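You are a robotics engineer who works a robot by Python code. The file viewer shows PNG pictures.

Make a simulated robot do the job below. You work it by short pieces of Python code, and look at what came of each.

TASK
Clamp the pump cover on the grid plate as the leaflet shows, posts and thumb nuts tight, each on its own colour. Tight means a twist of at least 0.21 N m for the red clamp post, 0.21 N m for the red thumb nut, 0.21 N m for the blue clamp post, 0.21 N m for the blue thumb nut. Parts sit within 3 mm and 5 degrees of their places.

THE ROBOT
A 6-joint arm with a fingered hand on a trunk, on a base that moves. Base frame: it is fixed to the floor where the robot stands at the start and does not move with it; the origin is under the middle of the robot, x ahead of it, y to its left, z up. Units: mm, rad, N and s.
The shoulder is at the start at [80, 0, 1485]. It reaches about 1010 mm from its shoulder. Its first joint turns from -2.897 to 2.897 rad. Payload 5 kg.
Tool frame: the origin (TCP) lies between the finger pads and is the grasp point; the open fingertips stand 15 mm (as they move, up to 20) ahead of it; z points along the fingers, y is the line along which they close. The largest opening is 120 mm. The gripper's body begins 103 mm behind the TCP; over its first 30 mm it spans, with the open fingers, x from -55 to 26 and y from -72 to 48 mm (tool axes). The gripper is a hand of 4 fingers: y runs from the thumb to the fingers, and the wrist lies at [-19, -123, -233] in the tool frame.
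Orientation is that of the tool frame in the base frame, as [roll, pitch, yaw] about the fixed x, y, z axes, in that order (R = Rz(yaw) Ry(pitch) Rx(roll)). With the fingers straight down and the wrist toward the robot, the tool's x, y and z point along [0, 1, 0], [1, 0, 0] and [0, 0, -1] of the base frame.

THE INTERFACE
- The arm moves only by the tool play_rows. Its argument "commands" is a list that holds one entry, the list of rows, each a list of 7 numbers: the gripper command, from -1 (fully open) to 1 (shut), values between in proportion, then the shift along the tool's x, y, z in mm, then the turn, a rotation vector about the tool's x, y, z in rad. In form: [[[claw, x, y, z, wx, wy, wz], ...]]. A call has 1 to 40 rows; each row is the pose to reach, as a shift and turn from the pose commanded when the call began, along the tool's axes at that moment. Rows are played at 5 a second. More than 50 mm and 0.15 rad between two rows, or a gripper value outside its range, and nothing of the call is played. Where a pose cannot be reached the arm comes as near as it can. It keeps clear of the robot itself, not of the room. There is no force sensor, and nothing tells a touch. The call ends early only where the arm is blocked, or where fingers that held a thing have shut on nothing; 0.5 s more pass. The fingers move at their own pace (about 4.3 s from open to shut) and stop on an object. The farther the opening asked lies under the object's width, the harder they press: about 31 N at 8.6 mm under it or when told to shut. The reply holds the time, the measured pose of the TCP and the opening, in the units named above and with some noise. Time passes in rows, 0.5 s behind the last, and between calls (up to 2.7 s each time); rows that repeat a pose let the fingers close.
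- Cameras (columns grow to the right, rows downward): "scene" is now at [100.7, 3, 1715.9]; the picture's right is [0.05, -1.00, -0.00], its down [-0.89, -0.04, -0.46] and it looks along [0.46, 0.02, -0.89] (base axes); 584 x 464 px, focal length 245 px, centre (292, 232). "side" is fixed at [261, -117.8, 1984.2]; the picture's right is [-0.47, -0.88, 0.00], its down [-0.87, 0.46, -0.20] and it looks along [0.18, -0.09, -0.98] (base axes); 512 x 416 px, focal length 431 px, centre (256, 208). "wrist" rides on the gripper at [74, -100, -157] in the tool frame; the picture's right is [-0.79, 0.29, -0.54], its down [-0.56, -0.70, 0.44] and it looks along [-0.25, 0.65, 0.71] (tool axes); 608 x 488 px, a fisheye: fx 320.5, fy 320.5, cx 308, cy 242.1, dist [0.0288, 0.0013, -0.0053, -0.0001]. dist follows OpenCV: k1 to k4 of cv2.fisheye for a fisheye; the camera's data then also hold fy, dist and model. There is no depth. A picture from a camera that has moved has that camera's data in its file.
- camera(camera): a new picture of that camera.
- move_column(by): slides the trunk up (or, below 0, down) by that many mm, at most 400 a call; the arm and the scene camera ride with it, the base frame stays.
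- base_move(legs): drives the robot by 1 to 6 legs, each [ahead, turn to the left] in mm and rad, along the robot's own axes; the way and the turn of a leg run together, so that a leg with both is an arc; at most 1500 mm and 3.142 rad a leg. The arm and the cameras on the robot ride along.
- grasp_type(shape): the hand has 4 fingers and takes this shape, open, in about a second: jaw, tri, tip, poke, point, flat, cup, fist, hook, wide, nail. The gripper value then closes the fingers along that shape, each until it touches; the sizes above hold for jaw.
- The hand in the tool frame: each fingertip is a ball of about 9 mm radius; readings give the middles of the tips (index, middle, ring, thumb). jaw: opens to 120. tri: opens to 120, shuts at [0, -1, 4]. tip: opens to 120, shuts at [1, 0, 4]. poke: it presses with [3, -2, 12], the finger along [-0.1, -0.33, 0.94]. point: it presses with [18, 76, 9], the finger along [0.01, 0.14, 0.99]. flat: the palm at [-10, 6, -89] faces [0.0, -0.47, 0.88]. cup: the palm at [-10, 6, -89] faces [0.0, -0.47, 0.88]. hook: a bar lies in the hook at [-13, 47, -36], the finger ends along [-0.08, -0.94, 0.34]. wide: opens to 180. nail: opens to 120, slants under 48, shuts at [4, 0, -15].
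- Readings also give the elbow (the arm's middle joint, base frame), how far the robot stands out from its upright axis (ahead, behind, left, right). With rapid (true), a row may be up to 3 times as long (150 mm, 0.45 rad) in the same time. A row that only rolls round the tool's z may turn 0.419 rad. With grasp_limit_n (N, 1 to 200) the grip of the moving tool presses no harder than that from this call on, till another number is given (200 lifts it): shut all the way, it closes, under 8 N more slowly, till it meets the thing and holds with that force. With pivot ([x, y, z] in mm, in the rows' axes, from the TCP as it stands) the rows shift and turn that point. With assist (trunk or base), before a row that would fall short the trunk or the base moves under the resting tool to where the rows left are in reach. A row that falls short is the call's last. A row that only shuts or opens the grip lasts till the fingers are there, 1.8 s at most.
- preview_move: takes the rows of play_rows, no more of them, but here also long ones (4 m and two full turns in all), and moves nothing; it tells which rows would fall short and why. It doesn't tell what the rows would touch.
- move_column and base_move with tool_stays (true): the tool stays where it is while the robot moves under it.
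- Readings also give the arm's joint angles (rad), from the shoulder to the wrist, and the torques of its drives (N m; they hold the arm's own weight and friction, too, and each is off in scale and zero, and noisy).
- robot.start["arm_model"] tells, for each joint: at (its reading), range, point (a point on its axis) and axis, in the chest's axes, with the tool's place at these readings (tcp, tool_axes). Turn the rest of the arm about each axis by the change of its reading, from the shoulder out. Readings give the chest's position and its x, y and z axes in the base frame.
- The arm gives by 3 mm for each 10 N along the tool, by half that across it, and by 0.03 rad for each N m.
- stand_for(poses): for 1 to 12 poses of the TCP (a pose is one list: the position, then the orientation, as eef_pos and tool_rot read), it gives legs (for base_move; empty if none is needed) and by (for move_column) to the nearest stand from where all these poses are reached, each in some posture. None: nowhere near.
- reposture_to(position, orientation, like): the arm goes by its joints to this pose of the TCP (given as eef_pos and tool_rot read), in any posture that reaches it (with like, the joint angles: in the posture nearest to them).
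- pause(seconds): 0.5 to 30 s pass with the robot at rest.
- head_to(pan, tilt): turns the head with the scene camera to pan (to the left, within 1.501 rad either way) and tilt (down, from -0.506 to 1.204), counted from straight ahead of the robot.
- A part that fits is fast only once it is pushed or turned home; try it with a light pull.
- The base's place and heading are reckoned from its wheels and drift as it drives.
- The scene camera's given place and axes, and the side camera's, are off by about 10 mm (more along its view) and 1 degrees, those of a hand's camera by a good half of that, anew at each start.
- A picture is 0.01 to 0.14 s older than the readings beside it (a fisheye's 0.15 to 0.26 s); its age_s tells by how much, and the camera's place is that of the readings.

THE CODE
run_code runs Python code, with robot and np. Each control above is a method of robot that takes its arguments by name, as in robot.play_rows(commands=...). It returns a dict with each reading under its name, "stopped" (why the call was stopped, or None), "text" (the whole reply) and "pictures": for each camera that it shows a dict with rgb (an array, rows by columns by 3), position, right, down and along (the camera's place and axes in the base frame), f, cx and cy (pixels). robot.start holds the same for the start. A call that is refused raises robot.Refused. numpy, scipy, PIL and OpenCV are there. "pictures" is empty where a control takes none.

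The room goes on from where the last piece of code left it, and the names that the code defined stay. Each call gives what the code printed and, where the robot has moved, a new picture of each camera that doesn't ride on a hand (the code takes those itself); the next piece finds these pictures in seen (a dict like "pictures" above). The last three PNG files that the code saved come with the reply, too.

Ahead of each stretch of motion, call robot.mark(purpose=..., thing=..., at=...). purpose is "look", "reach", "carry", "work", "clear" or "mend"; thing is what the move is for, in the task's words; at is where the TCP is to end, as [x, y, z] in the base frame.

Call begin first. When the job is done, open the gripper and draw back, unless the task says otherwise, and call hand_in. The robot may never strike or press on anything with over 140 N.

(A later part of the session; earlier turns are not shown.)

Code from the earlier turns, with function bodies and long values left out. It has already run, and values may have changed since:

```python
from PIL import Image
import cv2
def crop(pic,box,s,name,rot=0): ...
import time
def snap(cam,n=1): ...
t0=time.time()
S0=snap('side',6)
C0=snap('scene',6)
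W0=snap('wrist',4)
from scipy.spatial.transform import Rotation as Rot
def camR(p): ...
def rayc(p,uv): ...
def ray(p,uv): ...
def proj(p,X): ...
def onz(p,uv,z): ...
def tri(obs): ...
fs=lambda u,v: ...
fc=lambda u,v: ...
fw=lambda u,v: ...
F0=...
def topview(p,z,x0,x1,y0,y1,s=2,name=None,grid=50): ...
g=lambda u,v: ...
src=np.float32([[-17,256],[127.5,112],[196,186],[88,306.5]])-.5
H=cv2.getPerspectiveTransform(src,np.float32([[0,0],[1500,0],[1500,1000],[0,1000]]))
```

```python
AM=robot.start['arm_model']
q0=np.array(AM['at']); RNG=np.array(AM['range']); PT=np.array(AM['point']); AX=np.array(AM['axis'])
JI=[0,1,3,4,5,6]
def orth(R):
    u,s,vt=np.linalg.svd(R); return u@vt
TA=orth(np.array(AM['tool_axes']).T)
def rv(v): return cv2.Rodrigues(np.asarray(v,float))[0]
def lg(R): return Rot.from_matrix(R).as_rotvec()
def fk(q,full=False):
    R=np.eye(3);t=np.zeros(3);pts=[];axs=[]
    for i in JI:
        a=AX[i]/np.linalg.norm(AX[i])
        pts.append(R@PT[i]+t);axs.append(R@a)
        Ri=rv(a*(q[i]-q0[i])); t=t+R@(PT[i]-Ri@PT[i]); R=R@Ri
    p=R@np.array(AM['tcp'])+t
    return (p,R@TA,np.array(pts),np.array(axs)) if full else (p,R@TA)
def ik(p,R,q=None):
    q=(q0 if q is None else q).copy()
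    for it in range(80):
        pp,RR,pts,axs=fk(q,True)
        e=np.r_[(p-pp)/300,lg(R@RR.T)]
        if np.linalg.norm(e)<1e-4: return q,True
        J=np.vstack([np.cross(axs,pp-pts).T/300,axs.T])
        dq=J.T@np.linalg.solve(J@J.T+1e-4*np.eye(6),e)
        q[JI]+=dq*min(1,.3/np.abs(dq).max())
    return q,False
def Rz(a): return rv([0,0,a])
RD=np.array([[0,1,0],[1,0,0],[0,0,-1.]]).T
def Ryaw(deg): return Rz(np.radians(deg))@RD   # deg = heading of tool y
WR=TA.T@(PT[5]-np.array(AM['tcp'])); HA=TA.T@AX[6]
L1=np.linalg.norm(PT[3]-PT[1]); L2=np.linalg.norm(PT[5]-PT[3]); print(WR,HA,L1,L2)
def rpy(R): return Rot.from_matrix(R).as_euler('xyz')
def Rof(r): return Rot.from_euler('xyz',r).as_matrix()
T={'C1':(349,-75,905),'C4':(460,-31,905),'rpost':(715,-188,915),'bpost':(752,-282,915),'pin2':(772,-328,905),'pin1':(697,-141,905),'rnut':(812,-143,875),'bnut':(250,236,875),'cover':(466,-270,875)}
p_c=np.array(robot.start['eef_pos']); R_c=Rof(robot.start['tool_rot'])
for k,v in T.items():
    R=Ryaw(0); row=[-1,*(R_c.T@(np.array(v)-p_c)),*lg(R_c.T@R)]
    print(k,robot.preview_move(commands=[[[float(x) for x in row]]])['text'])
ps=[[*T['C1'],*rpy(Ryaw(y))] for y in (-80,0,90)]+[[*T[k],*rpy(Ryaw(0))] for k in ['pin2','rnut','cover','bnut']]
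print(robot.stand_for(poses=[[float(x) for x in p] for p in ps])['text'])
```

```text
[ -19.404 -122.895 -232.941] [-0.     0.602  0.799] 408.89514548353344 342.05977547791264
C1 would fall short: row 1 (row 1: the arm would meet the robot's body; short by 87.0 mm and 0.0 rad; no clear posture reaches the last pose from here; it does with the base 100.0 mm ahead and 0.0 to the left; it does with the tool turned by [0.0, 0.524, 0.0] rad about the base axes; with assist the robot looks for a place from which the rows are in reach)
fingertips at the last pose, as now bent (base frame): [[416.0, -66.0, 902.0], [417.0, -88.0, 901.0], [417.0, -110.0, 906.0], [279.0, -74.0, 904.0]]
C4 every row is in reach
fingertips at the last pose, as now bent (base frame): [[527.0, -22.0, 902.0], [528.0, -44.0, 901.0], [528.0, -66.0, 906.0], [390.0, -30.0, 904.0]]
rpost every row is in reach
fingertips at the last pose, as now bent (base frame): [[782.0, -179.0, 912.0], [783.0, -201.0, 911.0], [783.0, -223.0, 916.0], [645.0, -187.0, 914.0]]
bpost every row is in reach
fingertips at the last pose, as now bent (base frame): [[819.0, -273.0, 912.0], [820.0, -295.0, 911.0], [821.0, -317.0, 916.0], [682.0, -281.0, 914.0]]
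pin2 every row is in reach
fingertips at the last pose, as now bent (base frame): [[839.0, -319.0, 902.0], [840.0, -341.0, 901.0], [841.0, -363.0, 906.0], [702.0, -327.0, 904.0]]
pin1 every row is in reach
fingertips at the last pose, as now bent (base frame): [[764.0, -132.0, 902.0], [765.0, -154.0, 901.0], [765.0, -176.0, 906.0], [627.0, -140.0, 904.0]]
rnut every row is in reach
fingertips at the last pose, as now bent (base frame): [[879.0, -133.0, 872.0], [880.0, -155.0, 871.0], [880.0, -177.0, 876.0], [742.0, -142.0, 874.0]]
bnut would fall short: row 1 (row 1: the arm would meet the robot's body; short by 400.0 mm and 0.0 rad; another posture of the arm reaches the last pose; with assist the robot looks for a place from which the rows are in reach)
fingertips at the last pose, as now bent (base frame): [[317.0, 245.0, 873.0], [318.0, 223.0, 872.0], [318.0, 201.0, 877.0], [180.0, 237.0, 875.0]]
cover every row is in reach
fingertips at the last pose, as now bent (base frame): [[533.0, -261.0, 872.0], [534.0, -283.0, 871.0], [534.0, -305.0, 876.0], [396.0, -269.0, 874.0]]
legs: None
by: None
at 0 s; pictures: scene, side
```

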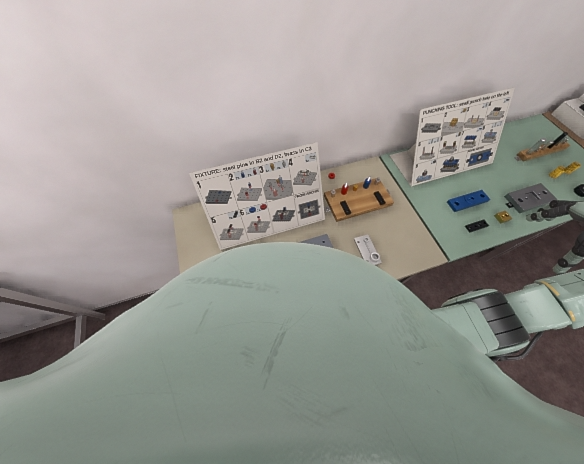

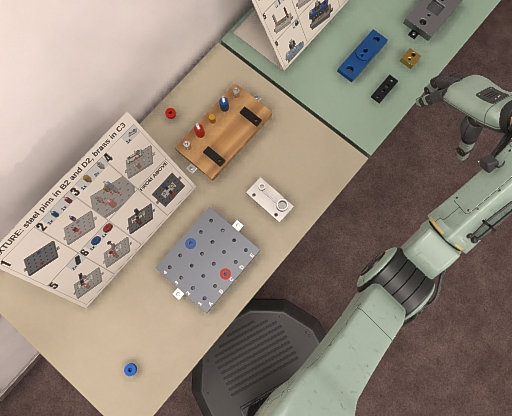

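```python
def wrap(a): return (a+np.pi)%(2*np.pi)-np.pi
def okq(q,m=0.03): return all(RNG[i,0]+m<=q[i]<=RNG[i,1]-m for i in JI)
def seed(d,dz,az=0):
    p=np.array([80+d*np.cos(az),d*np.sin(az),dz]); q=np.array([-az,1.3,0,1.3,0,-1.2,0.]); return p,ik(p,Ryaw(np.degrees(az)),q)
for dz in (-650,-580,-500,-420,-340):
  for d in (270,320,370,420,470,520,570,620,670,720,770):
    p,(q,ok)=seed(d,dz); s=''
    res={}
    for sg in (1,-1):
        qq=q.copy()
        for y in range(0,181,10):
            qq,o=ik(p,Ryaw(sg*y),qq)
            bad=[i for i in JI if not RNG[i,0]+.03<=qq[i]<=RNG[i,1]-.03]
            res[sg*y]='x' if not o else (str(bad[0]) if bad else '.')
    print(dz,d,''.join(res[k] if k else '['+res[k]+']' for k in sorted(res)),q[JI],fk(q,True)[2][2].round())
```

```text
-650 270 555555555.........[.]..........55555555 [ 0.133 -0.576  2.1    0.103 -0.885 -0.172] [-108.   25. -362.]
-650 320 55555555..........[.]..........55555555 [ 0.099 -0.45   2.036  0.074 -0.943 -0.123] [ -62.   14. -383.]
-650 370 55555555..........[.]...........5555555 [ 0.079 -0.326  1.954  0.057 -0.985 -0.095] [ -13.    8. -398.]
-650 420 5555555...........[.]............555555 [ 0.066 -0.203  1.856  0.047 -1.009 -0.078] [  36.    3. -406.]
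-650 470 555555............[.]................55 [ 0.057 -0.081  1.741  0.04  -1.015 -0.066] [  86.   -0. -409.]
-650 520 xxx...............[.].............xxxxx [ 0.049  0.042  1.607  0.035 -1.004 -0.058] [ 136.   -2. -405.]
-650 570 xxxxxxx...........[.]..........xxxxxxxx [ 0.044  0.168  1.451  0.032 -0.974 -0.053] [ 186.   -4. -395.]
-650 620 xxxxxxxxx.........[.].......xxxxxxxxxxx [ 0.039  0.301  1.266  0.03  -0.922 -0.049] [ 238.   -6. -377.]
-650 670 xxxxxxxxxxx.......[.].....xxxxxxxxxxxxx [ 0.036  0.451  1.035  0.029 -0.84  -0.048] [ 292.   -7. -349.]
-650 720 xxxxxxxxxxxxxx....[.]..xxxxxxxxxxxxxxxx [ 0.033  0.644  0.699  0.031 -0.697 -0.05 ] [ 355.   -9. -302.]
-650 770 xxxxxxxxxxxxxxxxxx[x]xxxxxxxxxxxxxxxxxx [ 0.03   0.822  0.388  0.026 -0.564 -0.045] [ 404.  -10. -249.]
-580 270 5555555555........[.]........5555555555 [ 0.133 -0.587  2.31   0.091 -1.083 -0.149] [-112.   26. -360.]
-580 320 5555555555........[.]........5555555555 [ 0.099 -0.449  2.24   0.066 -1.148 -0.106] [ -61.   14. -383.]
-580 370 5555555555........[.].........555555555 [ 0.079 -0.317  2.153  0.052 -1.192 -0.082] [ -10.    7. -399.]
-580 420 555555555.........[.].........555555555 [ 0.066 -0.19   2.051  0.043 -1.216 -0.067] [  41.    3. -407.]
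-580 470 555555555.........[.]..........55555555 [ 0.057 -0.067  1.933  0.036 -1.221 -0.057] [  91.   -0. -409.]
-580 520 55555555..........[.]............555555 [ 0.049  0.053  1.799  0.032 -1.208 -0.051] [ 140.   -3. -404.]
-580 570 xxxx..............[.]............xxxxxx [ 0.044  0.174  1.648  0.029 -1.177 -0.046] [ 189.   -4. -394.]
-580 620 xxxxxxx...........[.].........xxxxxxxxx [ 0.04   0.299  1.475  0.027 -1.128 -0.043] [ 237.   -6. -378.]
-580 670 xxxxxxxxx.........[.].......xxxxxxxxxxx [ 0.036  0.432  1.271  0.025 -1.058 -0.041] [ 285.   -7. -353.]
-580 720 xxxxxxxxxxxx......[.].....xxxxxxxxxxxxx [ 0.033  0.584  1.016  0.025 -0.955 -0.04 ] [ 336.   -8. -318.]
-580 770 xxxxxxxxxxxxxxx...[.]..xxxxxxxxxxxxxxxx [ 0.03   0.793  0.628  0.026 -0.775 -0.043] [ 397.   -9. -258.]
-500 270 555555555555......[.]......555555555555 [ 0.133 -0.546  2.53   0.082 -1.343 -0.125] [ -97.   24. -368.]
-500 320 555555555555......[.]......555555555555 [ 0.099 -0.395  2.449  0.061 -1.411 -0.089] [ -40.   12. -391.]
-500 370 555555555555......[.]......555555555555 [ 0.079 -0.256  2.351  0.048 -1.451 -0.069] [  14.    5. -403.]
-500 420 55555555555.......[.].......55555555555 [ 0.066 -0.128  2.239  0.04  -1.466 -0.057] [  66.    1. -409.]
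-500 470 55555555555.......[.]........5555555555 [ 0.057 -0.007  2.114  0.034 -1.462 -0.049] [ 116.   -2. -407.]
-500 520 5555555555........[.].........555555555 [ 0.049  0.109  1.976  0.03  -1.44  -0.043] [ 163.   -4. -400.]
-500 570 555555555.........[.]..........55555555 [ 0.044  0.223  1.824  0.027 -1.402 -0.039] [ 208.   -5. -388.]
-500 620 xxxxx.5...........[.]...........xxxxxxx [ 0.04   0.338  1.655  0.025 -1.348 -0.037] [ 252.   -7. -371.]
-500 670 xxxxxxxx..........[.].........xxxxxxxxx [ 0.036  0.459  1.463  0.023 -1.277 -0.035] [ 295.   -7. -348.]
-500 720 xxxxxxxxxx........[.]......xxxxxxxxxxxx [ 0.033  0.591  1.238  0.022 -1.184 -0.034] [ 339.   -8. -316.]
-500 770 xxxxxxxxxxxx......[.]....xxxxxxxxxxxxxx [ 0.03   0.749  0.95   0.021 -1.053 -0.035] [ 385.   -9. -272.]
-420 270 555555555553333333[3]333335555555555555 [ 0.133 -0.414  2.727  0.08  -1.671 -0.098] [ -47.   17. -388.]
-420 320 555555555555553333[3]333.55555555555555 [ 0.1   -0.259  2.628  0.061 -1.725 -0.07 ] [  13.    7. -403.]
-420 370 55555555555555....[.]....55555555555555 [ 0.08  -0.126  2.515  0.049 -1.744 -0.055] [  67.    1. -409.]
-420 420 5555555555555.....[.].....5555555555555 [ 0.066 -0.007  2.39   0.041 -1.739 -0.046] [ 116.   -2. -407.]
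-420 470 5555555555555.....[.].....5555555555555 [ 0.057  0.104  2.256  0.035 -1.714 -0.04 ] [ 160.   -4. -401.]
-420 520 555555555555......[.]......555555555555 [ 0.05   0.209  2.111  0.03  -1.675 -0.036] [ 202.   -6. -390.]
-420 570 55555555555.......[.].......55555555555 [ 0.044  0.313  1.955  0.027 -1.622 -0.034] [ 242.   -7. -375.]
-420 620 xxx5555555........[.].........5555xxxxx [ 0.04   0.417  1.785  0.024 -1.557 -0.032] [ 280.   -8. -356.]
-420 670 xxxxxx............[.]..........xxxxxxxx [ 0.036  0.526  1.597  0.022 -1.478 -0.031] [ 318.   -8. -332.]
-420 720 xxxxxxxxx.........[.].......xxxxxxxxxxx [ 0.033  0.644  1.384  0.02  -1.382 -0.03 ] [ 355.   -9. -302.]
-420 770 xxxxxxxxxxx.......[.].....xxxxxxxxxxxxx [ 0.03   0.78   1.126  0.019 -1.26  -0.03 ] [ 394.   -9. -262.]
-340 270 455555555333333333[3]333333355555555555 [ 0.133 -0.127  2.89   0.094 -2.12  -0.057] [  67.    2. -409.]
-340 320 555555555553333333[3]333335555555555555 [ 0.1   -0.011  2.767  0.07  -2.111 -0.043] [ 114.   -3. -407.]
-340 370 555555555555553333[3]335555555555555555 [ 0.08   0.089  2.635  0.055 -2.079 -0.037] [ 154.   -6. -402.]
-340 420 555555555555555555[5]555555555555555555 [ 0.066  0.18   2.497  0.045 -2.032 -0.033] [ 191.   -7. -393.]
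-340 470 555555555555555555[.]555555555555555555 [ 0.057  0.267  2.353  0.037 -1.975 -0.03 ] [ 224.   -8. -382.]
-340 520 555555555555555...[.]...555555555555555 [ 0.05   0.353  2.201  0.032 -1.909 -0.029] [ 257.   -8. -368.]
-340 570 55555555555555....[.].....5555555555555 [ 0.044  0.44   2.041  0.028 -1.836 -0.028] [ 288.   -9. -352.]
-340 620 555555555555......[.].......555555555x5 [ 0.04   0.531  1.869  0.024 -1.754 -0.027] [ 319.   -9. -331.]
-340 670 xxxxx555555.......[.]...........xxxxxxx [ 0.036  0.626  1.682  0.022 -1.663 -0.027] [ 350.   -9. -307.]
-340 720 xxxxxxxx..........[.]........xxxxxxxxxx [ 0.033  0.731  1.473  0.02  -1.559 -0.026] [ 380.  -10. -277.]
-340 770 xxxxxxxxxx........[.]......xxxxxxxxxxxx [ 0.03   0.852  1.228  0.019 -1.435 -0.027] [ 412.  -10. -239.]
at 0 s; pictures: none, as the robot has not moved
```

```python
for uv in [(131,353),(153,357),(445,377),(26,372),(8,322),(10,438)]:
    print(uv,onz(W0,uv,0),onz(W0,uv,200),onz(W0,uv,300))
a=topview(S0,200,-300,700,-1000,500,.7,None,100)
b=topview(W0,0,-600,900,-1400,500,.6,'b.png',100)
Image.fromarray(a).save('a.png')
im=Image.fromarray(np.clip(255*(W0['rgbf']/255)**.6,0,255).astype(np.uint8)); im.resize((1216,976),Image.LANCZOS).save('c.png')
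ps=[[*T['C1'],*rpy(Ryaw(y))] for y in (-20,50,120)]+[[*T[k],*rpy(Ryaw(21))] for k in ['pin2','rnut','cover']]
print(robot.stand_for(poses=[[float(x) for x in p] for p in ps])['text'])
```

```text
(131, 353) [ 487.927 -501.963    0.   ] [ 457.355 -506.252  200.   ] [ 442.069 -508.396  300.   ]
(153, 357) [ 521.571 -584.93     0.   ] [ 485.943 -576.75   200.   ] [ 468.128 -572.66   300.   ]
(445, 377) [ 1205.65  -2330.954     0.   ] [ 1067.214 -2060.372   200.   ] [  997.996 -1925.081   300.   ]
(26, 372) [ 188.237 -194.593    0.   ] [ 202.704 -245.075  200.   ] [ 209.937 -270.316  300.   ]
(8, 322) [296.004 -26.004   0.   ] [ 294.275 -101.822  200.   ] [ 293.41  -139.732  300.   ]
(10, 438) [ -63.405 -260.382    0.   ] [ -11.12  -300.977  200.   ] [  15.022 -321.274  300.   ]
legs: [[0.0, -1.19], [403.9, 0.0], [0.0, 0.667]]
by: 0.0
at 0 s; pictures: scene, side, b.png, a.png, c.png
```

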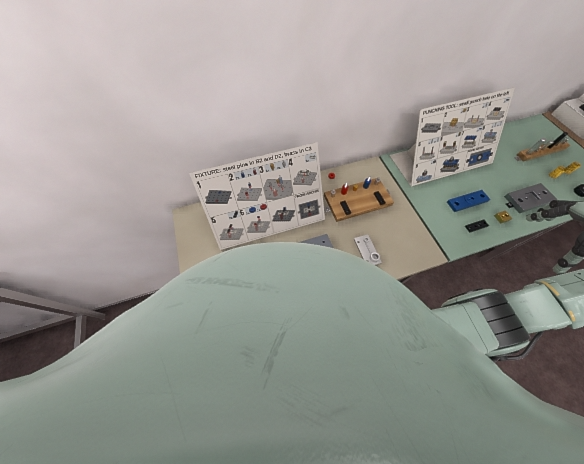

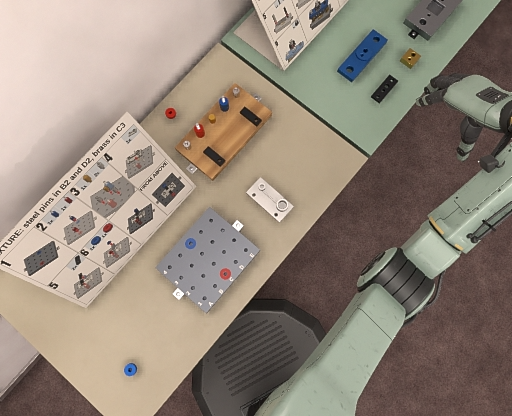

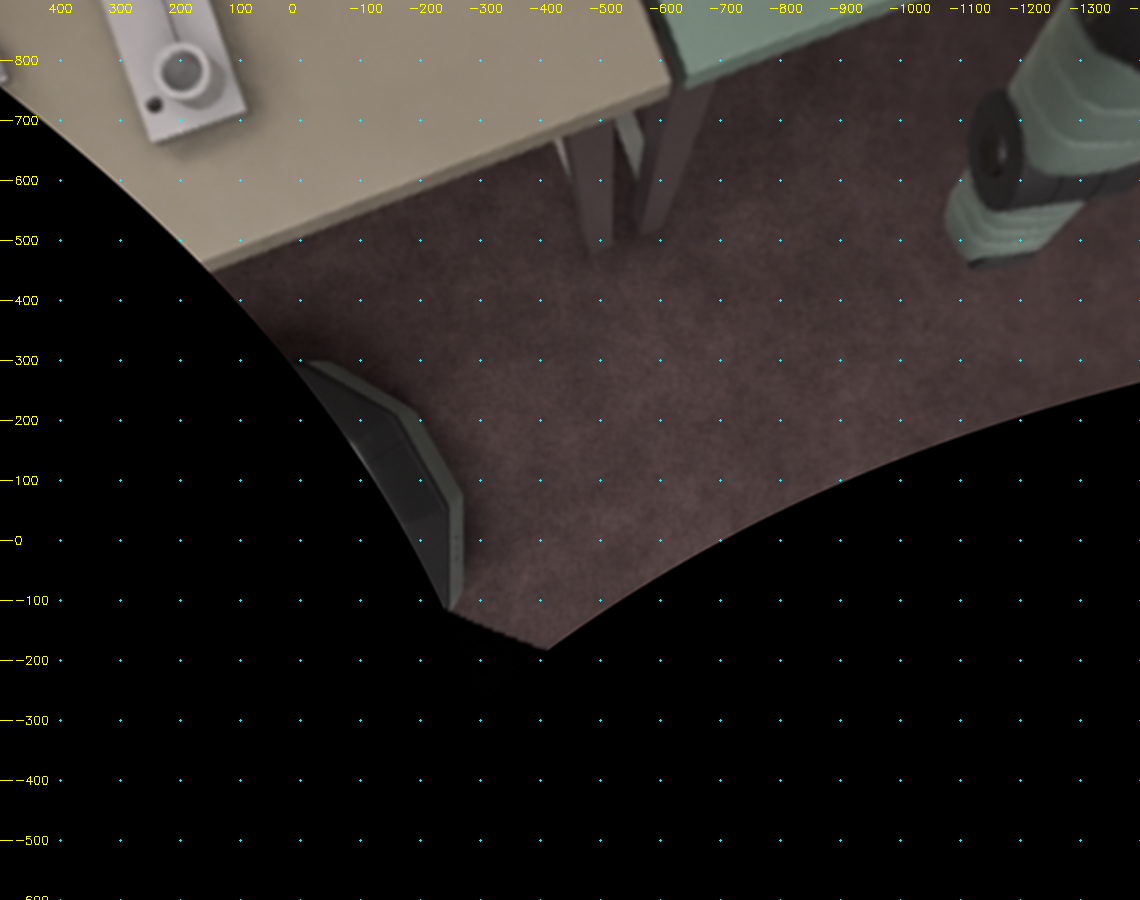

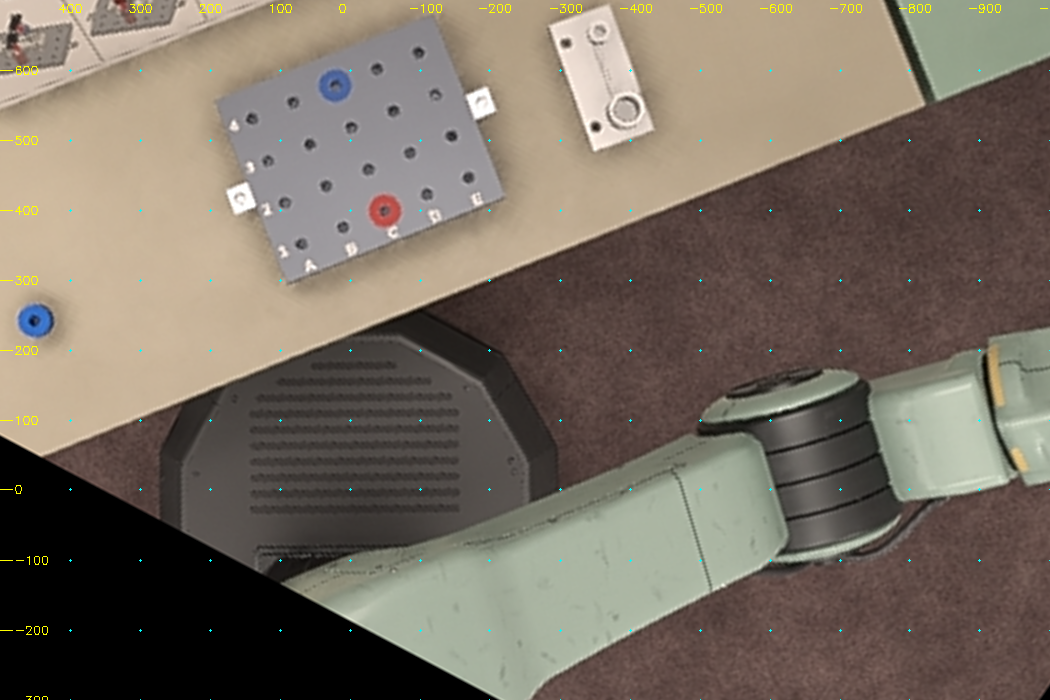

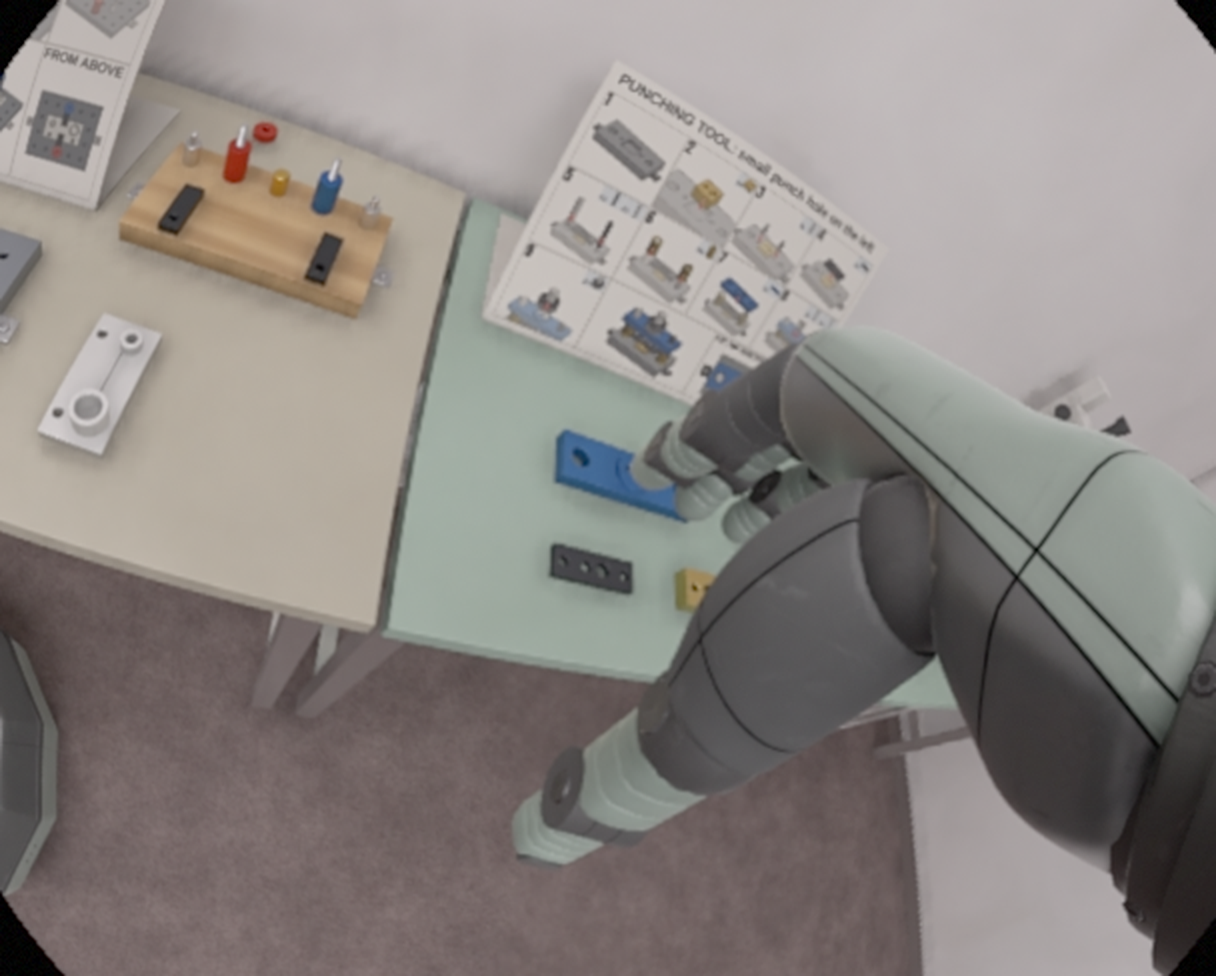

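```python
def fl(x): return [float(a) for a in x]
def prev_path(poses):
    rows=[fl([-1,*(R_c.T@(p-p_c)),*lg(R_c.T@R)]) for p,R in poses]
    t=robot.preview_move(commands=[rows])['text'].split('\n')[0]
    return t
def test(base,hd,up,X,yaws):
    Rb=Rz(np.radians(hd)); p=Rb.T@(np.array(X,float)-[base[0],base[1],up])
    az=np.degrees(np.arctan2(p[1],p[0]-80)); d=np.hypot(p[1],p[0]-80)
    poses=[]
    for a in np.linspace(-63,az,4): poses.append((np.array([80+600*np.cos(np.radians(a)),600*np.sin(np.radians(a)),1000]),Ryaw(a)))
    poses.append((p,Ryaw(az)))
    out=[]
    for y in yaws:
        t=prev_path(poses+[(p,Ryaw(a)) for a in np.linspace(az,y-hd,5)[1:]])
        out.append((y,'ok' if t.startswith('every') else t[18:95]))
    return round(d),round(az+hd),out
TT=[('C1',(349,-75,905),(-40,140)),('C1n',(349,-75,935),(-40,140)),('C4',(460,-31,905),(-50,150)),('cover',(438,-289,880),(21,-68)),('pin2',(772,-328,905),(21,)),('rnut',(812,-143,872),(30,)),('bnut',(250,236,872),(77,)),('s2',(688,-332,895),(-68,))]
for base,hd,up in [((90,-485),100,40),((10,-430),21,40),((5,-370),-25,40)]:
    print(base,hd,up)
    for k,X,ys in TT: print('  ',k,test(base,hd,up,X,ys))
```

```text
(90, -485) 100 40
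   C1 (429, 51, [(-40, 'ok'), (140, 'ok')])
   C1n (429, 51, [(-40, 'ok'), (140, 'ok')])
   C4 (537, 44, [(-50, 'ok'), (150, 'ok')])
   cover (380, 18, [(21, 'ok'), (-68, 'ok')])
   pin2 (700, 6, [(21, 'ok')])
   rnut (782, 20, [(30, 'row 5, 6, 7, 8, 9 (row 5: the arm is stretched; short by 30.0 mm and 0.0 rad;')])
   bnut (665, 75, [(77, 'ok')])
   s2 (616, 7, [(-68, 'ok')])
(10, -430) 21 40
   C1 (420, 51, [(-40, 'ok'), (140, 'ok')])
   C1n (420, 51, [(-40, 'ok'), (140, 'ok')])
   C4 (527, 45, [(-50, 'ok'), (150, 'ok')])
   cover (371, 18, [(21, "row 5, 6, 7, 8, 9 (row 5: the arm would meet the robot's body; short by 19.0 "), (-68, "row 5, 6, 7, 8, 9 (row 5: the arm would meet the robot's body; short by 19.0 ")])
   pin2 (691, 6, [(21, 'ok')])
   rnut (772, 20, [(30, 'row 5, 6, 7, 8, 9 (row 5: the arm is stretched; short by 21.0 mm and 0.0 rad;')])
   bnut (658, 75, [(77, 'ok')])
   s2 (607, 7, [(-68, 'ok')])
(5, -370) -25 40
   C1 (426, 50, [(-40, 'ok'), (140, 'ok')])
   C1n (426, 50, [(-40, 'ok'), (140, 'ok')])
   C4 (534, 44, [(-50, 'ok'), (150, 'ok')])
   cover (378, 18, [(21, "row 8, 9 (row 8: the arm would meet the robot's body; short by 3.0 mm and 0.0"), (-68, "row 6 (row 6: the arm would meet the robot's body; short by 3.0 mm and 0.367 ")])
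   pin2 (699, 6, [(21, 'ok')])
   rnut (779, 20, [(30, 'row 5, 6, 7, 8, 9 (row 5: the arm is stretched; short by 28.0 mm and 0.0 rad;')])
   bnut (663, 75, [(77, 'ok')])
   s2 (615, 7, [(-68, 'ok')])
at 0 s; pictures: scene, side
```

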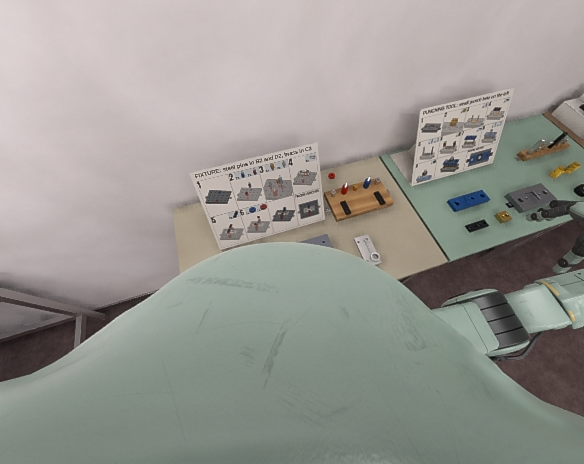

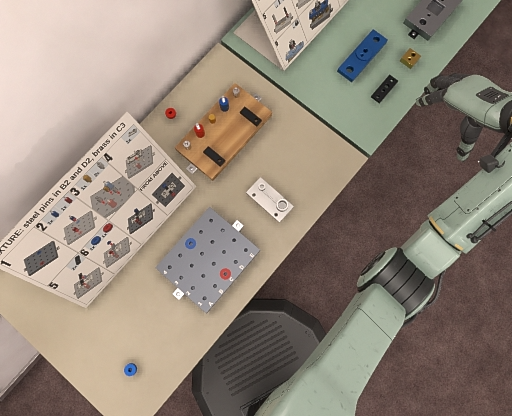

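```python
L=[robot.camera(camera='wrist')['pictures']['wrist'] for i in range(6)]
for p in L: print(p['position'],p['right']*1000,p['along']*1000,p['age_s'])
def drive(legs,s=(0,0,0)):
    x,y,h=s;out=[]
    for a,t in legs:
        for i in range(50):
            h+=t/100;x+=a/50*np.cos(h);y+=a/50*np.sin(h);h+=t/100;out.append((x,y,h))
    return np.array(out)
legs=[[0,1.79],[-487,0]]
D=drive(legs); print(D[-1],D[-1,:2]+80*np.array([np.cos(D[-1,2]),np.sin(D[-1,2])]))
hp=np.array([125,-480,1075.])
for s in D[::11]: 
    w=Rz(s[2])@hp+[s[0],s[1],0]; print(w,Rz(np.radians(-21.5))@w)
print(prev_path([(hp,Ryaw(-81))]))
TT=[('C1',(349,-75,905),(-45,150)),('C1n',(349,-75,935),(-40,140)),('C4',(460,-31,905),(-60,150)),('cover',(438,-289,880),(21,-68)),('pin2',(772,-328,900),(21,)),('bnut',(250,236,872),(77,)),('s2',(688,-332,895),(-68,)),('s1',(635,-192,895),(111.5,))]
for up in (30,50,70):
  print(up)
  for k,X,ys in TT: print('  ',k,test(D[-1,:2],np.degrees(D[-1,2]),up,X,ys))
```

```text
[ 284.5 -530.5 1330.8] [ 288.8 -789.1  542.1] [ 652.2 -252.4 -714.9] 0.209
[ 284.5 -530.5 1330.8] [ 288.8 -789.1  542.1] [ 652.2 -252.4 -714.9] 0.209
[ 284.5 -530.5 1330.8] [ 288.8 -789.1  542.1] [ 652.2 -252.4 -714.9] 0.209
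[ 284.5 -530.5 1330.8] [ 288.8 -789.1  542.1] [ 652.2 -252.4 -714.9] 0.209
[ 284.5 -530.5 1330.8] [ 288.8 -789.1  542.1] [ 652.2 -252.4 -714.9] 0.209
[ 284.5 -530.5 1330.8] [ 288.8 -789.1  542.1] [ 652.2 -252.4 -714.9] 0.209
[ 105.899 -475.347    1.79 ] [  88.503 -397.261]
[ 142.1   -475.218 1075.   ] [ -41.956 -494.231 1075.   ]
[ 313.565 -384.32  1075.   ] [ 150.893 -472.5   1075.   ]
[ 437.028 -234.588 1075.   ] [ 320.641 -378.436 1075.   ]
[ 493.588  -48.945 1075.   ] [ 441.305 -226.44  1075.   ]
[ 474.588  144.192 1075.   ] [ 494.411  -39.779 1075.   ]
[ 454.04   169.344 1075.   ] [ 484.512   -8.845 1075.   ]
[ 477.338   64.768 1075.   ] [ 467.862 -114.684 1075.   ]
[ 500.636  -39.808 1075.   ] [ 451.211 -220.522 1075.   ]
[ 523.934 -144.384 1075.   ] [ 434.56 -326.36 1075.  ]
[ 547.232 -248.961 1075.   ] [ 417.91  -432.198 1075.   ]
every row is in reach
30
   C1 (414, 51, [(-45, 'ok'), (150, 'ok')])
   C1n (414, 51, [(-40, 'ok'), (140, 'ok')])
   C4 (522, 45, [(-60, 'ok'), (150, 'ok')])
   cover (366, 17, [(21, 'ok'), (-68, 'ok')])
   pin2 (687, 6, [(21, 'ok')])
   bnut (654, 76, [(77, 'ok')])
   s2 (603, 6, [(-68, 'ok')])
   s1 (584, 21, [(111.5, 'ok')])
50
   C1 (414, 51, [(-45, 'ok'), (150, 'ok')])
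   C1n (414, 51, [(-40, 'ok'), (140, 'ok')])
   C4 (522, 45, [(-60, 'ok'), (150, 'ok')])
   cover (366, 17, [(21, 'ok'), (-68, 'ok')])
   pin2 (687, 6, [(21, 'ok')])
   bnut (654, 76, [(77, 'ok')])
   s2 (603, 6, [(-68, 'ok')])
   s1 (584, 21, [(111.5, 'ok')])
70
   C1 (414, 51, [(-45, 'ok'), (150, 'ok')])
   C1n (414, 51, [(-40, 'ok'), (140, 'ok')])
   C4 (522, 45, [(-60, 'ok'), (150, 'ok')])
   cover (366, 17, [(21, 'ok'), (-68, 'ok')])
   pin2 (687, 6, [(21, 'ok')])
   bnut (654, 76, [(77, 'ok')])
   s2 (603, 6, [(-68, 'ok')])
   s1 (584, 21, [(111.5, 'ok')])
at 0 s; pictures: scene, side
```

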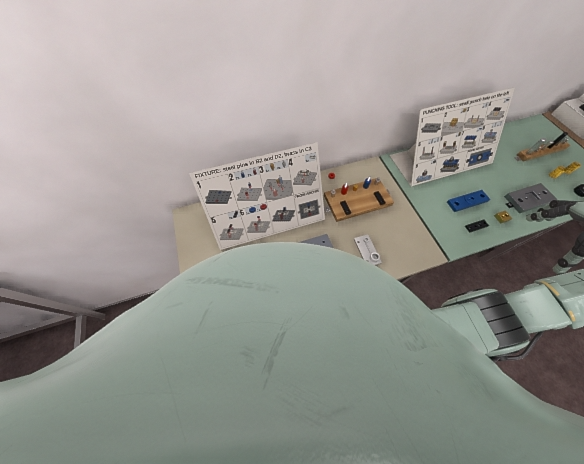

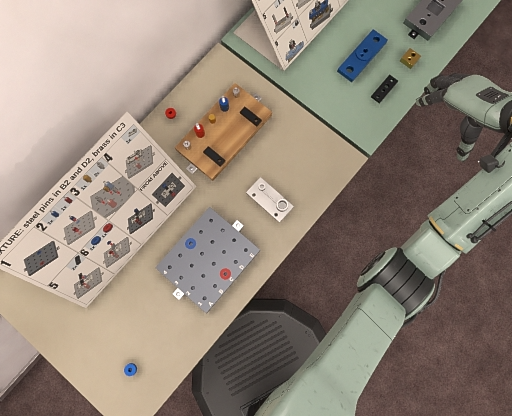

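```python
LOG=[]; VIEWS={}
st={'p':np.array([383.7,-603.,1172.]),'R':Ryaw(0),'gap':120.,'last':robot.start}
def note_r(r,tag=''):
    st['last']=r
    d={k:v for k,v in r.items() if k!='pictures'}; d['cmd_p']=st['p'].copy(); d['cmd_R']=st['R'].copy(); d['tag']=tag; d['cmd_gap']=st['gap']; LOG.append(d)
    e=np.array(r['eef_pos']); R=Rof(r['tool_rot'])
    print(tag,'t',r['t'],'pos',e,'err',e-st['p'],'rerr',(lg(R@st['R'].T)*1000).round(0),'gap',r['finger_gap'],'stop',r['stopped'])
    print('    tips',r['fingertips'],'tq',r['joint torques'])
    if r['stopped']: print(r['text'])
def claw(g): return float(np.clip(1-g/60,-1,1))
def play(poses,tag='',**kw):
    rows=[fl([claw(g),*(st['R'].T@(p-st['p'])),*lg(st['R'].T@R)]) for p,R,g in poses]
    r=robot.play_rows(commands=[rows],**kw)
    st['p'],st['R'],st['gap']=np.array(poses[-1][0],float),poses[-1][1],poses[-1][2]
    note_r(r,tag); return r
def path(wps,R=None,gap=None,step=42,rstep=.135,n=None,blend=30,rspan=(0,1),gspan=(0,.6),ease=.5):
    P_=[st['p']]+[np.array(w,float) for w in wps]
    pts=[P_[0]]
    for i in range(1,len(P_)-1):
        a,b,c=P_[i-1:i+2]; la,lc=np.linalg.norm(a-b),np.linalg.norm(c-b)
        s=b+(a-b)/la*min(blend,la*.5); e=b+(c-b)/lc*min(blend,lc*.5)
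        pts+=[(1-t)**2*s+2*t*(1-t)*b+t*t*e for t in np.linspace(0,1,9)]
    pts=np.array(pts+[P_[-1]]); s=np.r_[0,np.cumsum(np.linalg.norm(np.diff(pts,axis=0),axis=1)+1e-9)]
    R=st['R'] if R is None else R; gap=st['gap'] if gap is None else gap
    w=lg(R@st['R'].T) if np.ndim(R)==2 else np.array([0,0,np.radians(R)])
    k=1+ease*.5
    if n is None: n=int(max(1,np.ceil(k*s[-1]/step),np.ceil(k*np.linalg.norm(w)/(rspan[1]-rspan[0])/rstep)))
    out=[]
    for i in range(1,n+1):
        t=i/n; u=(1-ease)*t+ease*t*t*(3-2*t)
        p=np.array([np.interp(u*s[-1],s,pts[:,j]) for j in range(3)])
        fr=np.clip((u-rspan[0])/(rspan[1]-rspan[0]),0,1); fg=np.clip((t-gspan[0])/(gspan[1]-gspan[0]),0,1)
        out.append((p,rv(w*fr)@st['R'],st['gap']+(gap-st['gap'])*fg))
    return out
def prev(poses):
    rows=[fl([claw(g),*(st['R'].T@(p-st['p'])),*lg(st['R'].T@R)]) for p,R,g in poses]
    return robot.preview_move(commands=[rows])['text'].split('\n')[0]
def go(poses,purpose,thing,tag='',**kw):
    t=prev(poses)
    if not t.startswith('every'): raise Exception(t)
    robot.mark(purpose=purpose,thing=thing,at=fl(np.round(poses[-1][0],1)))
    return play(poses,tag,**kw)
robot.mark(purpose='reach',thing='blue clamp post',at=[125,-455,1090])
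r=robot.grasp_type(shape='tri'); note_r(r,'tri')
r=go(path([(125,-455,1090)],Ryaw(-81),56),'reach','blue clamp post','drawin'); print(r['text'],r['pictures'].keys())
robot.mark(purpose='reach',thing='blue clamp post',at=[125,-455,1135])
r=robot.move_column(by=45); st['p']=st['p']+[0,0,45]; note_r(r,'col'); print(r['text'])
W=snap('wrist',2); crop(W,(0,0,608,488),2,'a.png')
for w,r in ((W0,robot.start),(W,r)):
    R=Rof(r['tool_rot']); print(R.T@(w['position']-r['eef_pos']),lg(R.T@camR(w)))
```

```text
tri t 0.9 pos [ 383.8 -603.6 1171.8] err [ 0.1 -0.6 -0.2] rerr [-2.  1. -1.] gap 118.6 stop None
    tips [[10.6, 67.4, 3.8], [-12.2, 69.1, 4.9], [-33.4, -8.6, -63.3], [-0.2, -69.9, 1.7]] tq [-0.2, 23.57, 1.44, 7.54, 1.23, 0.42, -0.3]
drawin t 4.1 pos [ 125.6 -455.3 1090.6] err [ 0.6 -0.3  0.6] rerr [1. 0. 2.] gap 56.2 stop None
    tips [[12.2, 36.5, 4.8], [-12.3, 37.4, 5.4], [-32.9, -8.4, -64.8], [0.0, -38.8, 2.9]] tq [-1.5, 10.31, 2.89, 7.39, 0.3, 0.95, -0.46]
t: 4.1
eef_pos: [125.6, -455.3, 1090.6]
tool_rot: [-3.141, 0.0, 0.159]
finger_gap: 56.2
shape: tri
fingertips: [[12.2, 36.5, 4.8], [-12.3, 37.4, 5.4], [-32.9, -8.4, -64.8], [0.0, -38.8, 2.9]]
joint angles: [1.553, 0.129, 0.0, 2.325, 0.087, -1.812, -0.093]
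joint torques: [-1.5, 10.31, 2.89, 7.39, 0.3, 0.95, -0.46]
elbow: [81.2, -86.6, 1084.9]
joints allow a turn about the tool's z of: [0.873, -0.873]
trunk travel left (down, up): [-764.0, 76.0]
robot x, y, heading: [1.4, 1.3, -0.0]
stands out: [296.0, 296.0, 338.0, 536.0]
chest position: [-0.1, 0.4, 1484.4]
chest axes: [[1.0, 0.0, 0.0], [0.0, 1.0, -0.0002], [0.0, 0.0002, 1.0]]
head pan, tilt: [0.049, 1.091] dict_keys([])
col t 5.2 pos [ 124.  -455.2 1135.5] err [-1.  -0.2  0.5] rerr [1. 0. 2.] gap 56.2 stop None
    tips [[12.2, 36.5, 4.8], [-12.3, 37.4, 5.4], [-32.9, -8.4, -64.8], [0.0, -38.8, 2.9]] tq [-0.53, 9.73, 2.7, 8.17, 0.35, 0.91, -0.36]
t: 5.2
eef_pos: [124.0, -455.2, 1135.5]
tool_rot: [-3.141, 0.0, 0.159]
finger_gap: 56.2
shape: tri
fingertips: [[12.2, 36.5, 4.8], [-12.3, 37.4, 5.4], [-32.9, -8.4, -64.8], [0.0, -38.8, 2.9]]
joint angles: [1.553, 0.129, 0.0, 2.323, 0.087, -1.81, -0.093]
joint torques: [-0.53, 9.73, 2.7, 8.17, 0.35, 0.91, -0.36]
elbow: [81.4, -88.1, 1129.2]
trunk travel left (down, up): [-809.0, 31.0]
robot x, y, heading: [1.4, 1.3, -0.0]
stands out: [296.0, 296.0, 338.0, 537.0]
chest position: [0.6, 0.5, 1529.7]
chest axes: [[1.0, 0.0, 0.0], [0.0, 1.0, 0.0001], [0.0, -0.0001, 1.0]]
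head pan, tilt: [0.047, 1.091]
[  72.602  -99.552 -159.187] [-0.606  0.839  2.454]
[  74.404  -99.669 -158.041] [-0.608  0.838  2.455]
at 5 s; pictures: scene, side, a.png
```

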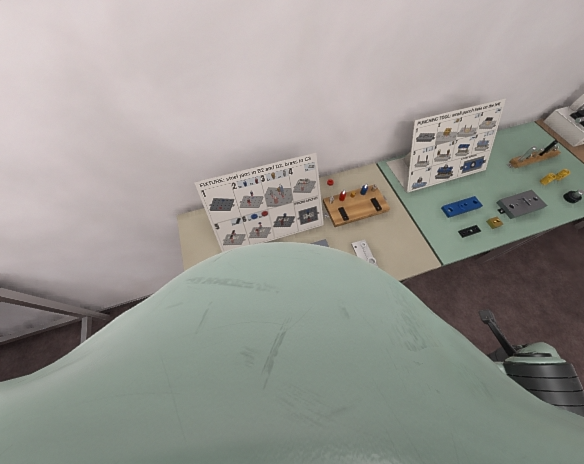

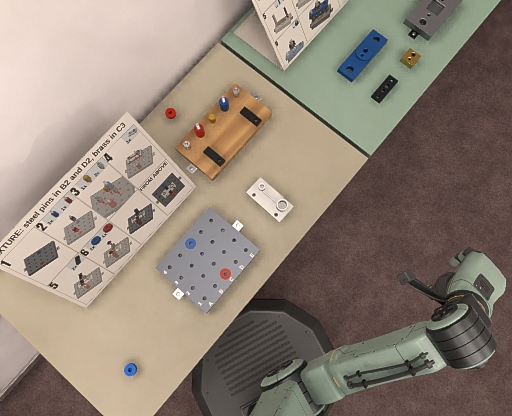

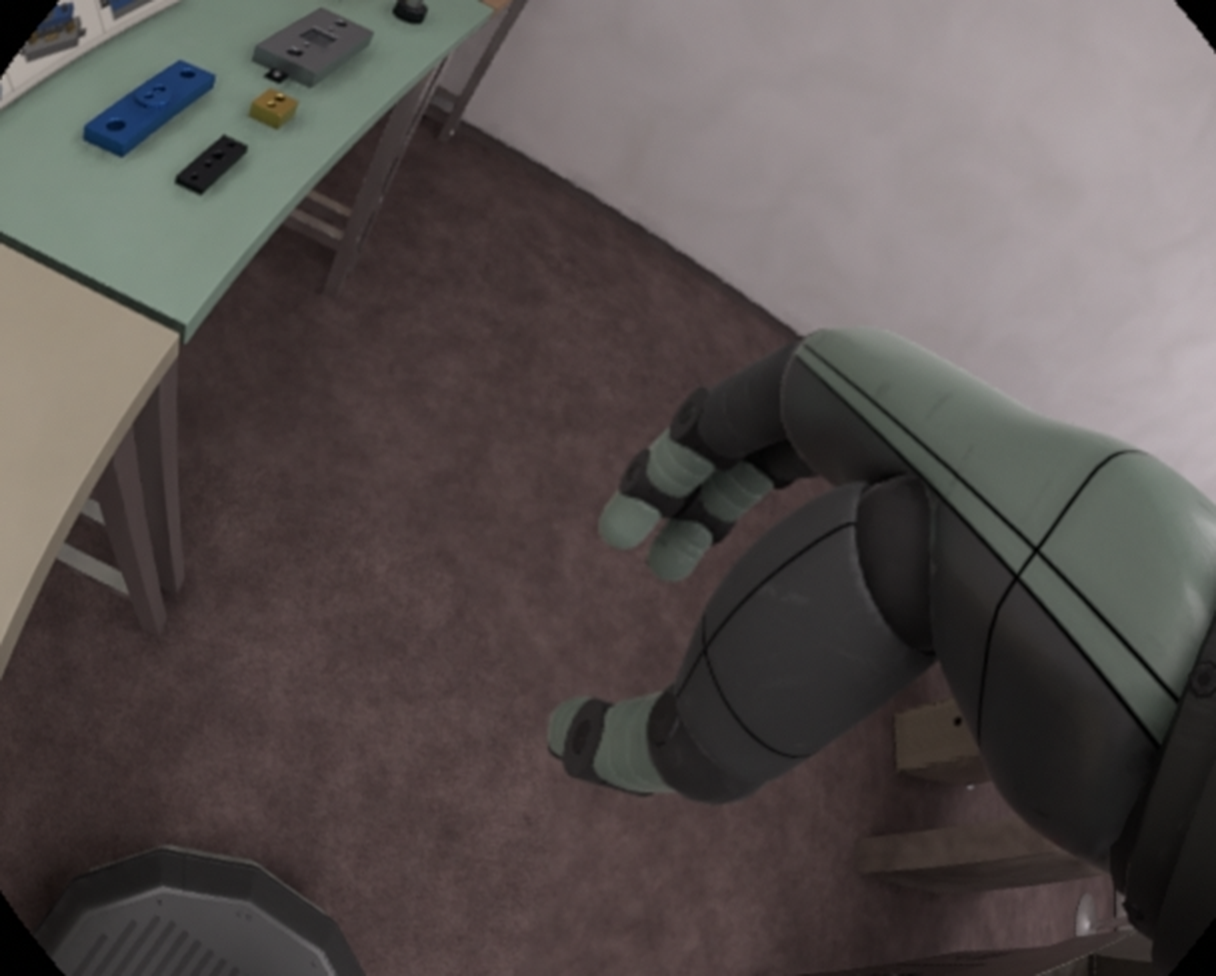

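```python
W1=W; W1['tips']=r['fingertips']; W0['tips']=robot.start['fingertips']
obs=[onz(W,uv,0) for uv in [(431,428),(450,385),(452,487),(490,395)]]
print(obs); dm=min(np.hypot(D[:,0]-o[0],D[:,1]-o[1]).min() for o in obs); print(dm)
if dm>550:
    robot.mark(purpose='reach',thing='blue clamp post',at=[523,-254,1135])
    r=robot.base_move(legs=[[0,1.79],[-487,0]]); print(r['text'])
    st['p']=np.array(r['eef_pos']); st['R']=Rof(r['tool_rot']); note_r(r,'base')
    W=snap('wrist',4); crop(W,(0,0,608,488),2,'a.png')
    R=Rof(r['tool_rot']); print(R.T@(W['position']-r['eef_pos']),lg(R.T@camR(W)))
```

```text
[array([-1376.933, -1108.084,     0.   ]), array([-1475.423, -1476.84 ,     0.   ]), array([-1758.202,  -825.957,     0.   ]), array([-2048.671, -1676.273,     0.   ])]
1612.1875235018044
t: 13.4
eef_pos: [529.2, -230.6, 1136.2]
tool_rot: [3.141, -0.004, 1.995]
finger_gap: 56.2
shape: tri
fingertips: [[12.2, 36.5, 4.8], [-12.3, 37.4, 5.4], [-32.9, -8.4, -64.8], [0.0, -38.8, 2.9]]
joint angles: [1.553, 0.129, 0.0, 2.325, 0.089, -1.812, -0.091]
joint torques: [-0.01, 10.7, 1.51, 7.88, 0.53, 1.13, -0.4]
elbow: [190.6, -365.4, 1130.3]
trunk travel left (down, up): [-809.0, 31.0]
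robot x, y, heading: [125.3, -470.0, 1.833]
stands out: [296.0, 296.0, 338.0, 537.0]
chest position: [124.3, -471.9, 1528.9]
chest axes: [[-0.2629, 0.9648, 0.0022], [-0.9648, -0.2629, 0.0001], [0.0007, -0.0021, 1.0]]
head pan, tilt: [0.047, 1.091]
base t 13.4 pos [ 529.2 -230.6 1136.2] err [0. 0. 0.] rerr [0. 0. 0.] gap 56.2 stop None
    tips [[12.2, 36.5, 4.8], [-12.3, 37.4, 5.4], [-32.9, -8.4, -64.8], [0.0, -38.8, 2.9]] tq [-0.01, 10.7, 1.51, 7.88, 0.53, 1.13, -0.4]
[  72.977  -98.137 -158.268] [-0.606  0.84   2.453]
at 13 s; pictures: scene, side, a.png
```

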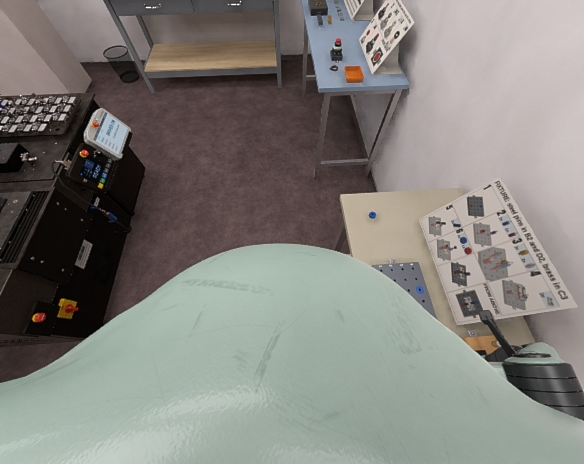

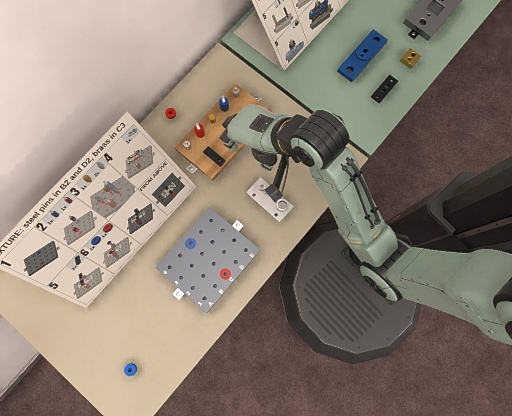

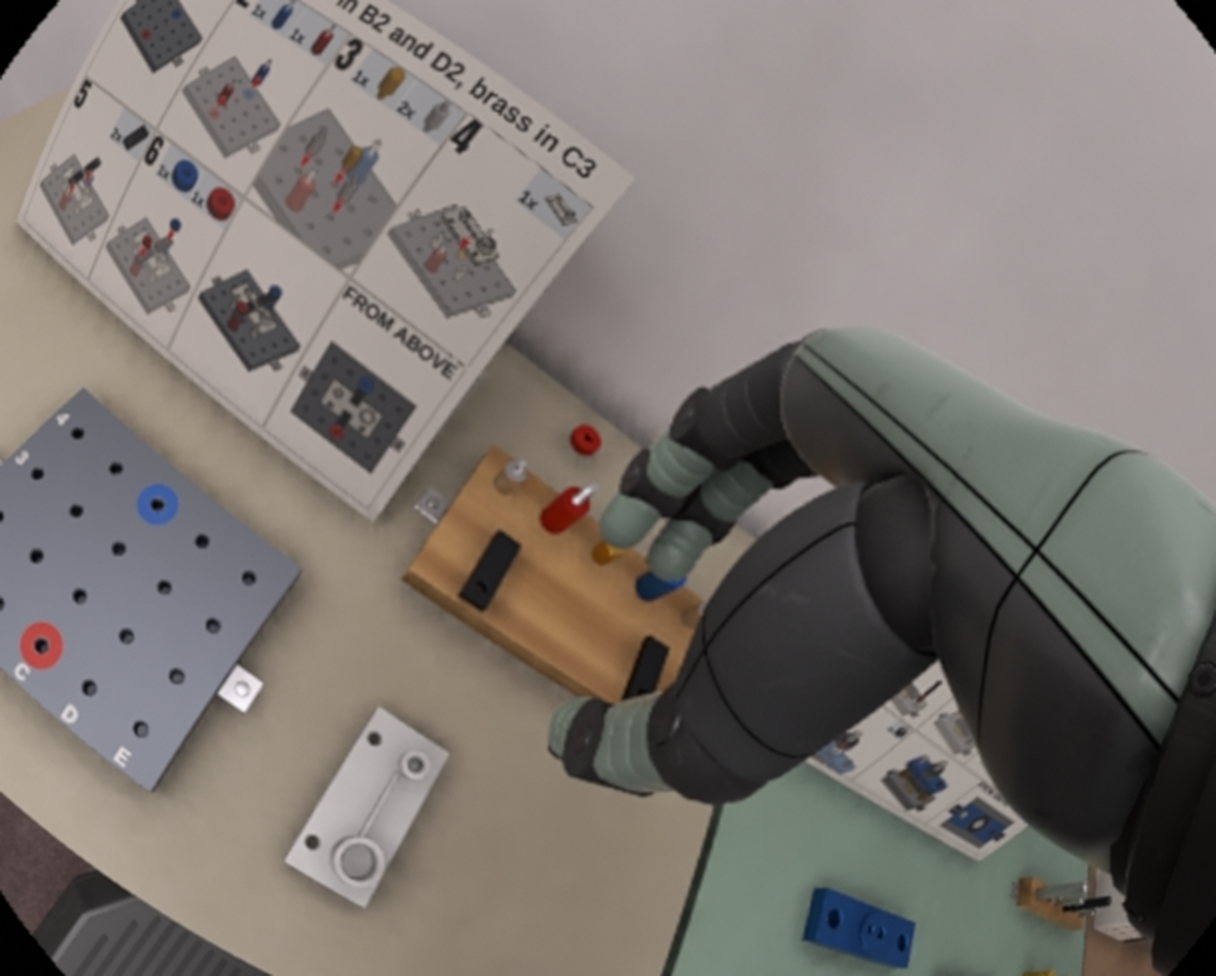

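```python
def look(name,n=4,save='a.png',box=(0,0,608,488),s=2):
    w=snap('wrist',n); del w['all']; r=st['last']
    w['tips']=r['fingertips']; w['eef']=np.array(r['eef_pos']); w['Rt']=Rof(r['tool_rot']); w['cmd_p']=st['p'].copy(); w['cmd_R']=st['R'].copy(); w['q']=r['joint angles']
    VIEWS[name]=w
    print(name,'cam in read',w['Rt'].T@(w['position']-w['eef']),lg(w['Rt'].T@camR(w)),'in cmd',st['R'].T@(w['position']-st['p']),lg(st['R'].T@camR(w)))
    if save: crop(w,box,s,save)
    return w
look('v1',save='b.png',box=(90,40,320,270),s=5)
go(path([(660,-262,1010)],Ryaw(21.5),56),'reach','blue clamp post','w2')
look('v2');
```

```text
v1 cam in read [  72.977  -98.137 -158.268] [-0.606  0.84   2.453] in cmd [  72.977  -98.137 -158.268] [-0.606  0.84   2.453]
w2 t 15.1 pos [ 661.  -261.3 1009.2] err [ 1.   0.7 -0.8] rerr [ 2.  4. -0.] gap 56.2 stop None
    tips [[12.2, 36.5, 4.8], [-12.3, 37.4, 5.4], [-32.9, -8.4, -64.8], [0.0, -38.8, 2.9]] tq [-1.2, 13.16, 2.8, 8.75, 0.34, 1.1, -0.31]
v2 cam in read [  74.8   -100.431 -158.016] [-0.608  0.839  2.451] in cmd [  74.613  -98.831 -157.7  ] [-0.604  0.837  2.454]
at 15 s; pictures: scene, side, b.png, a.png
```

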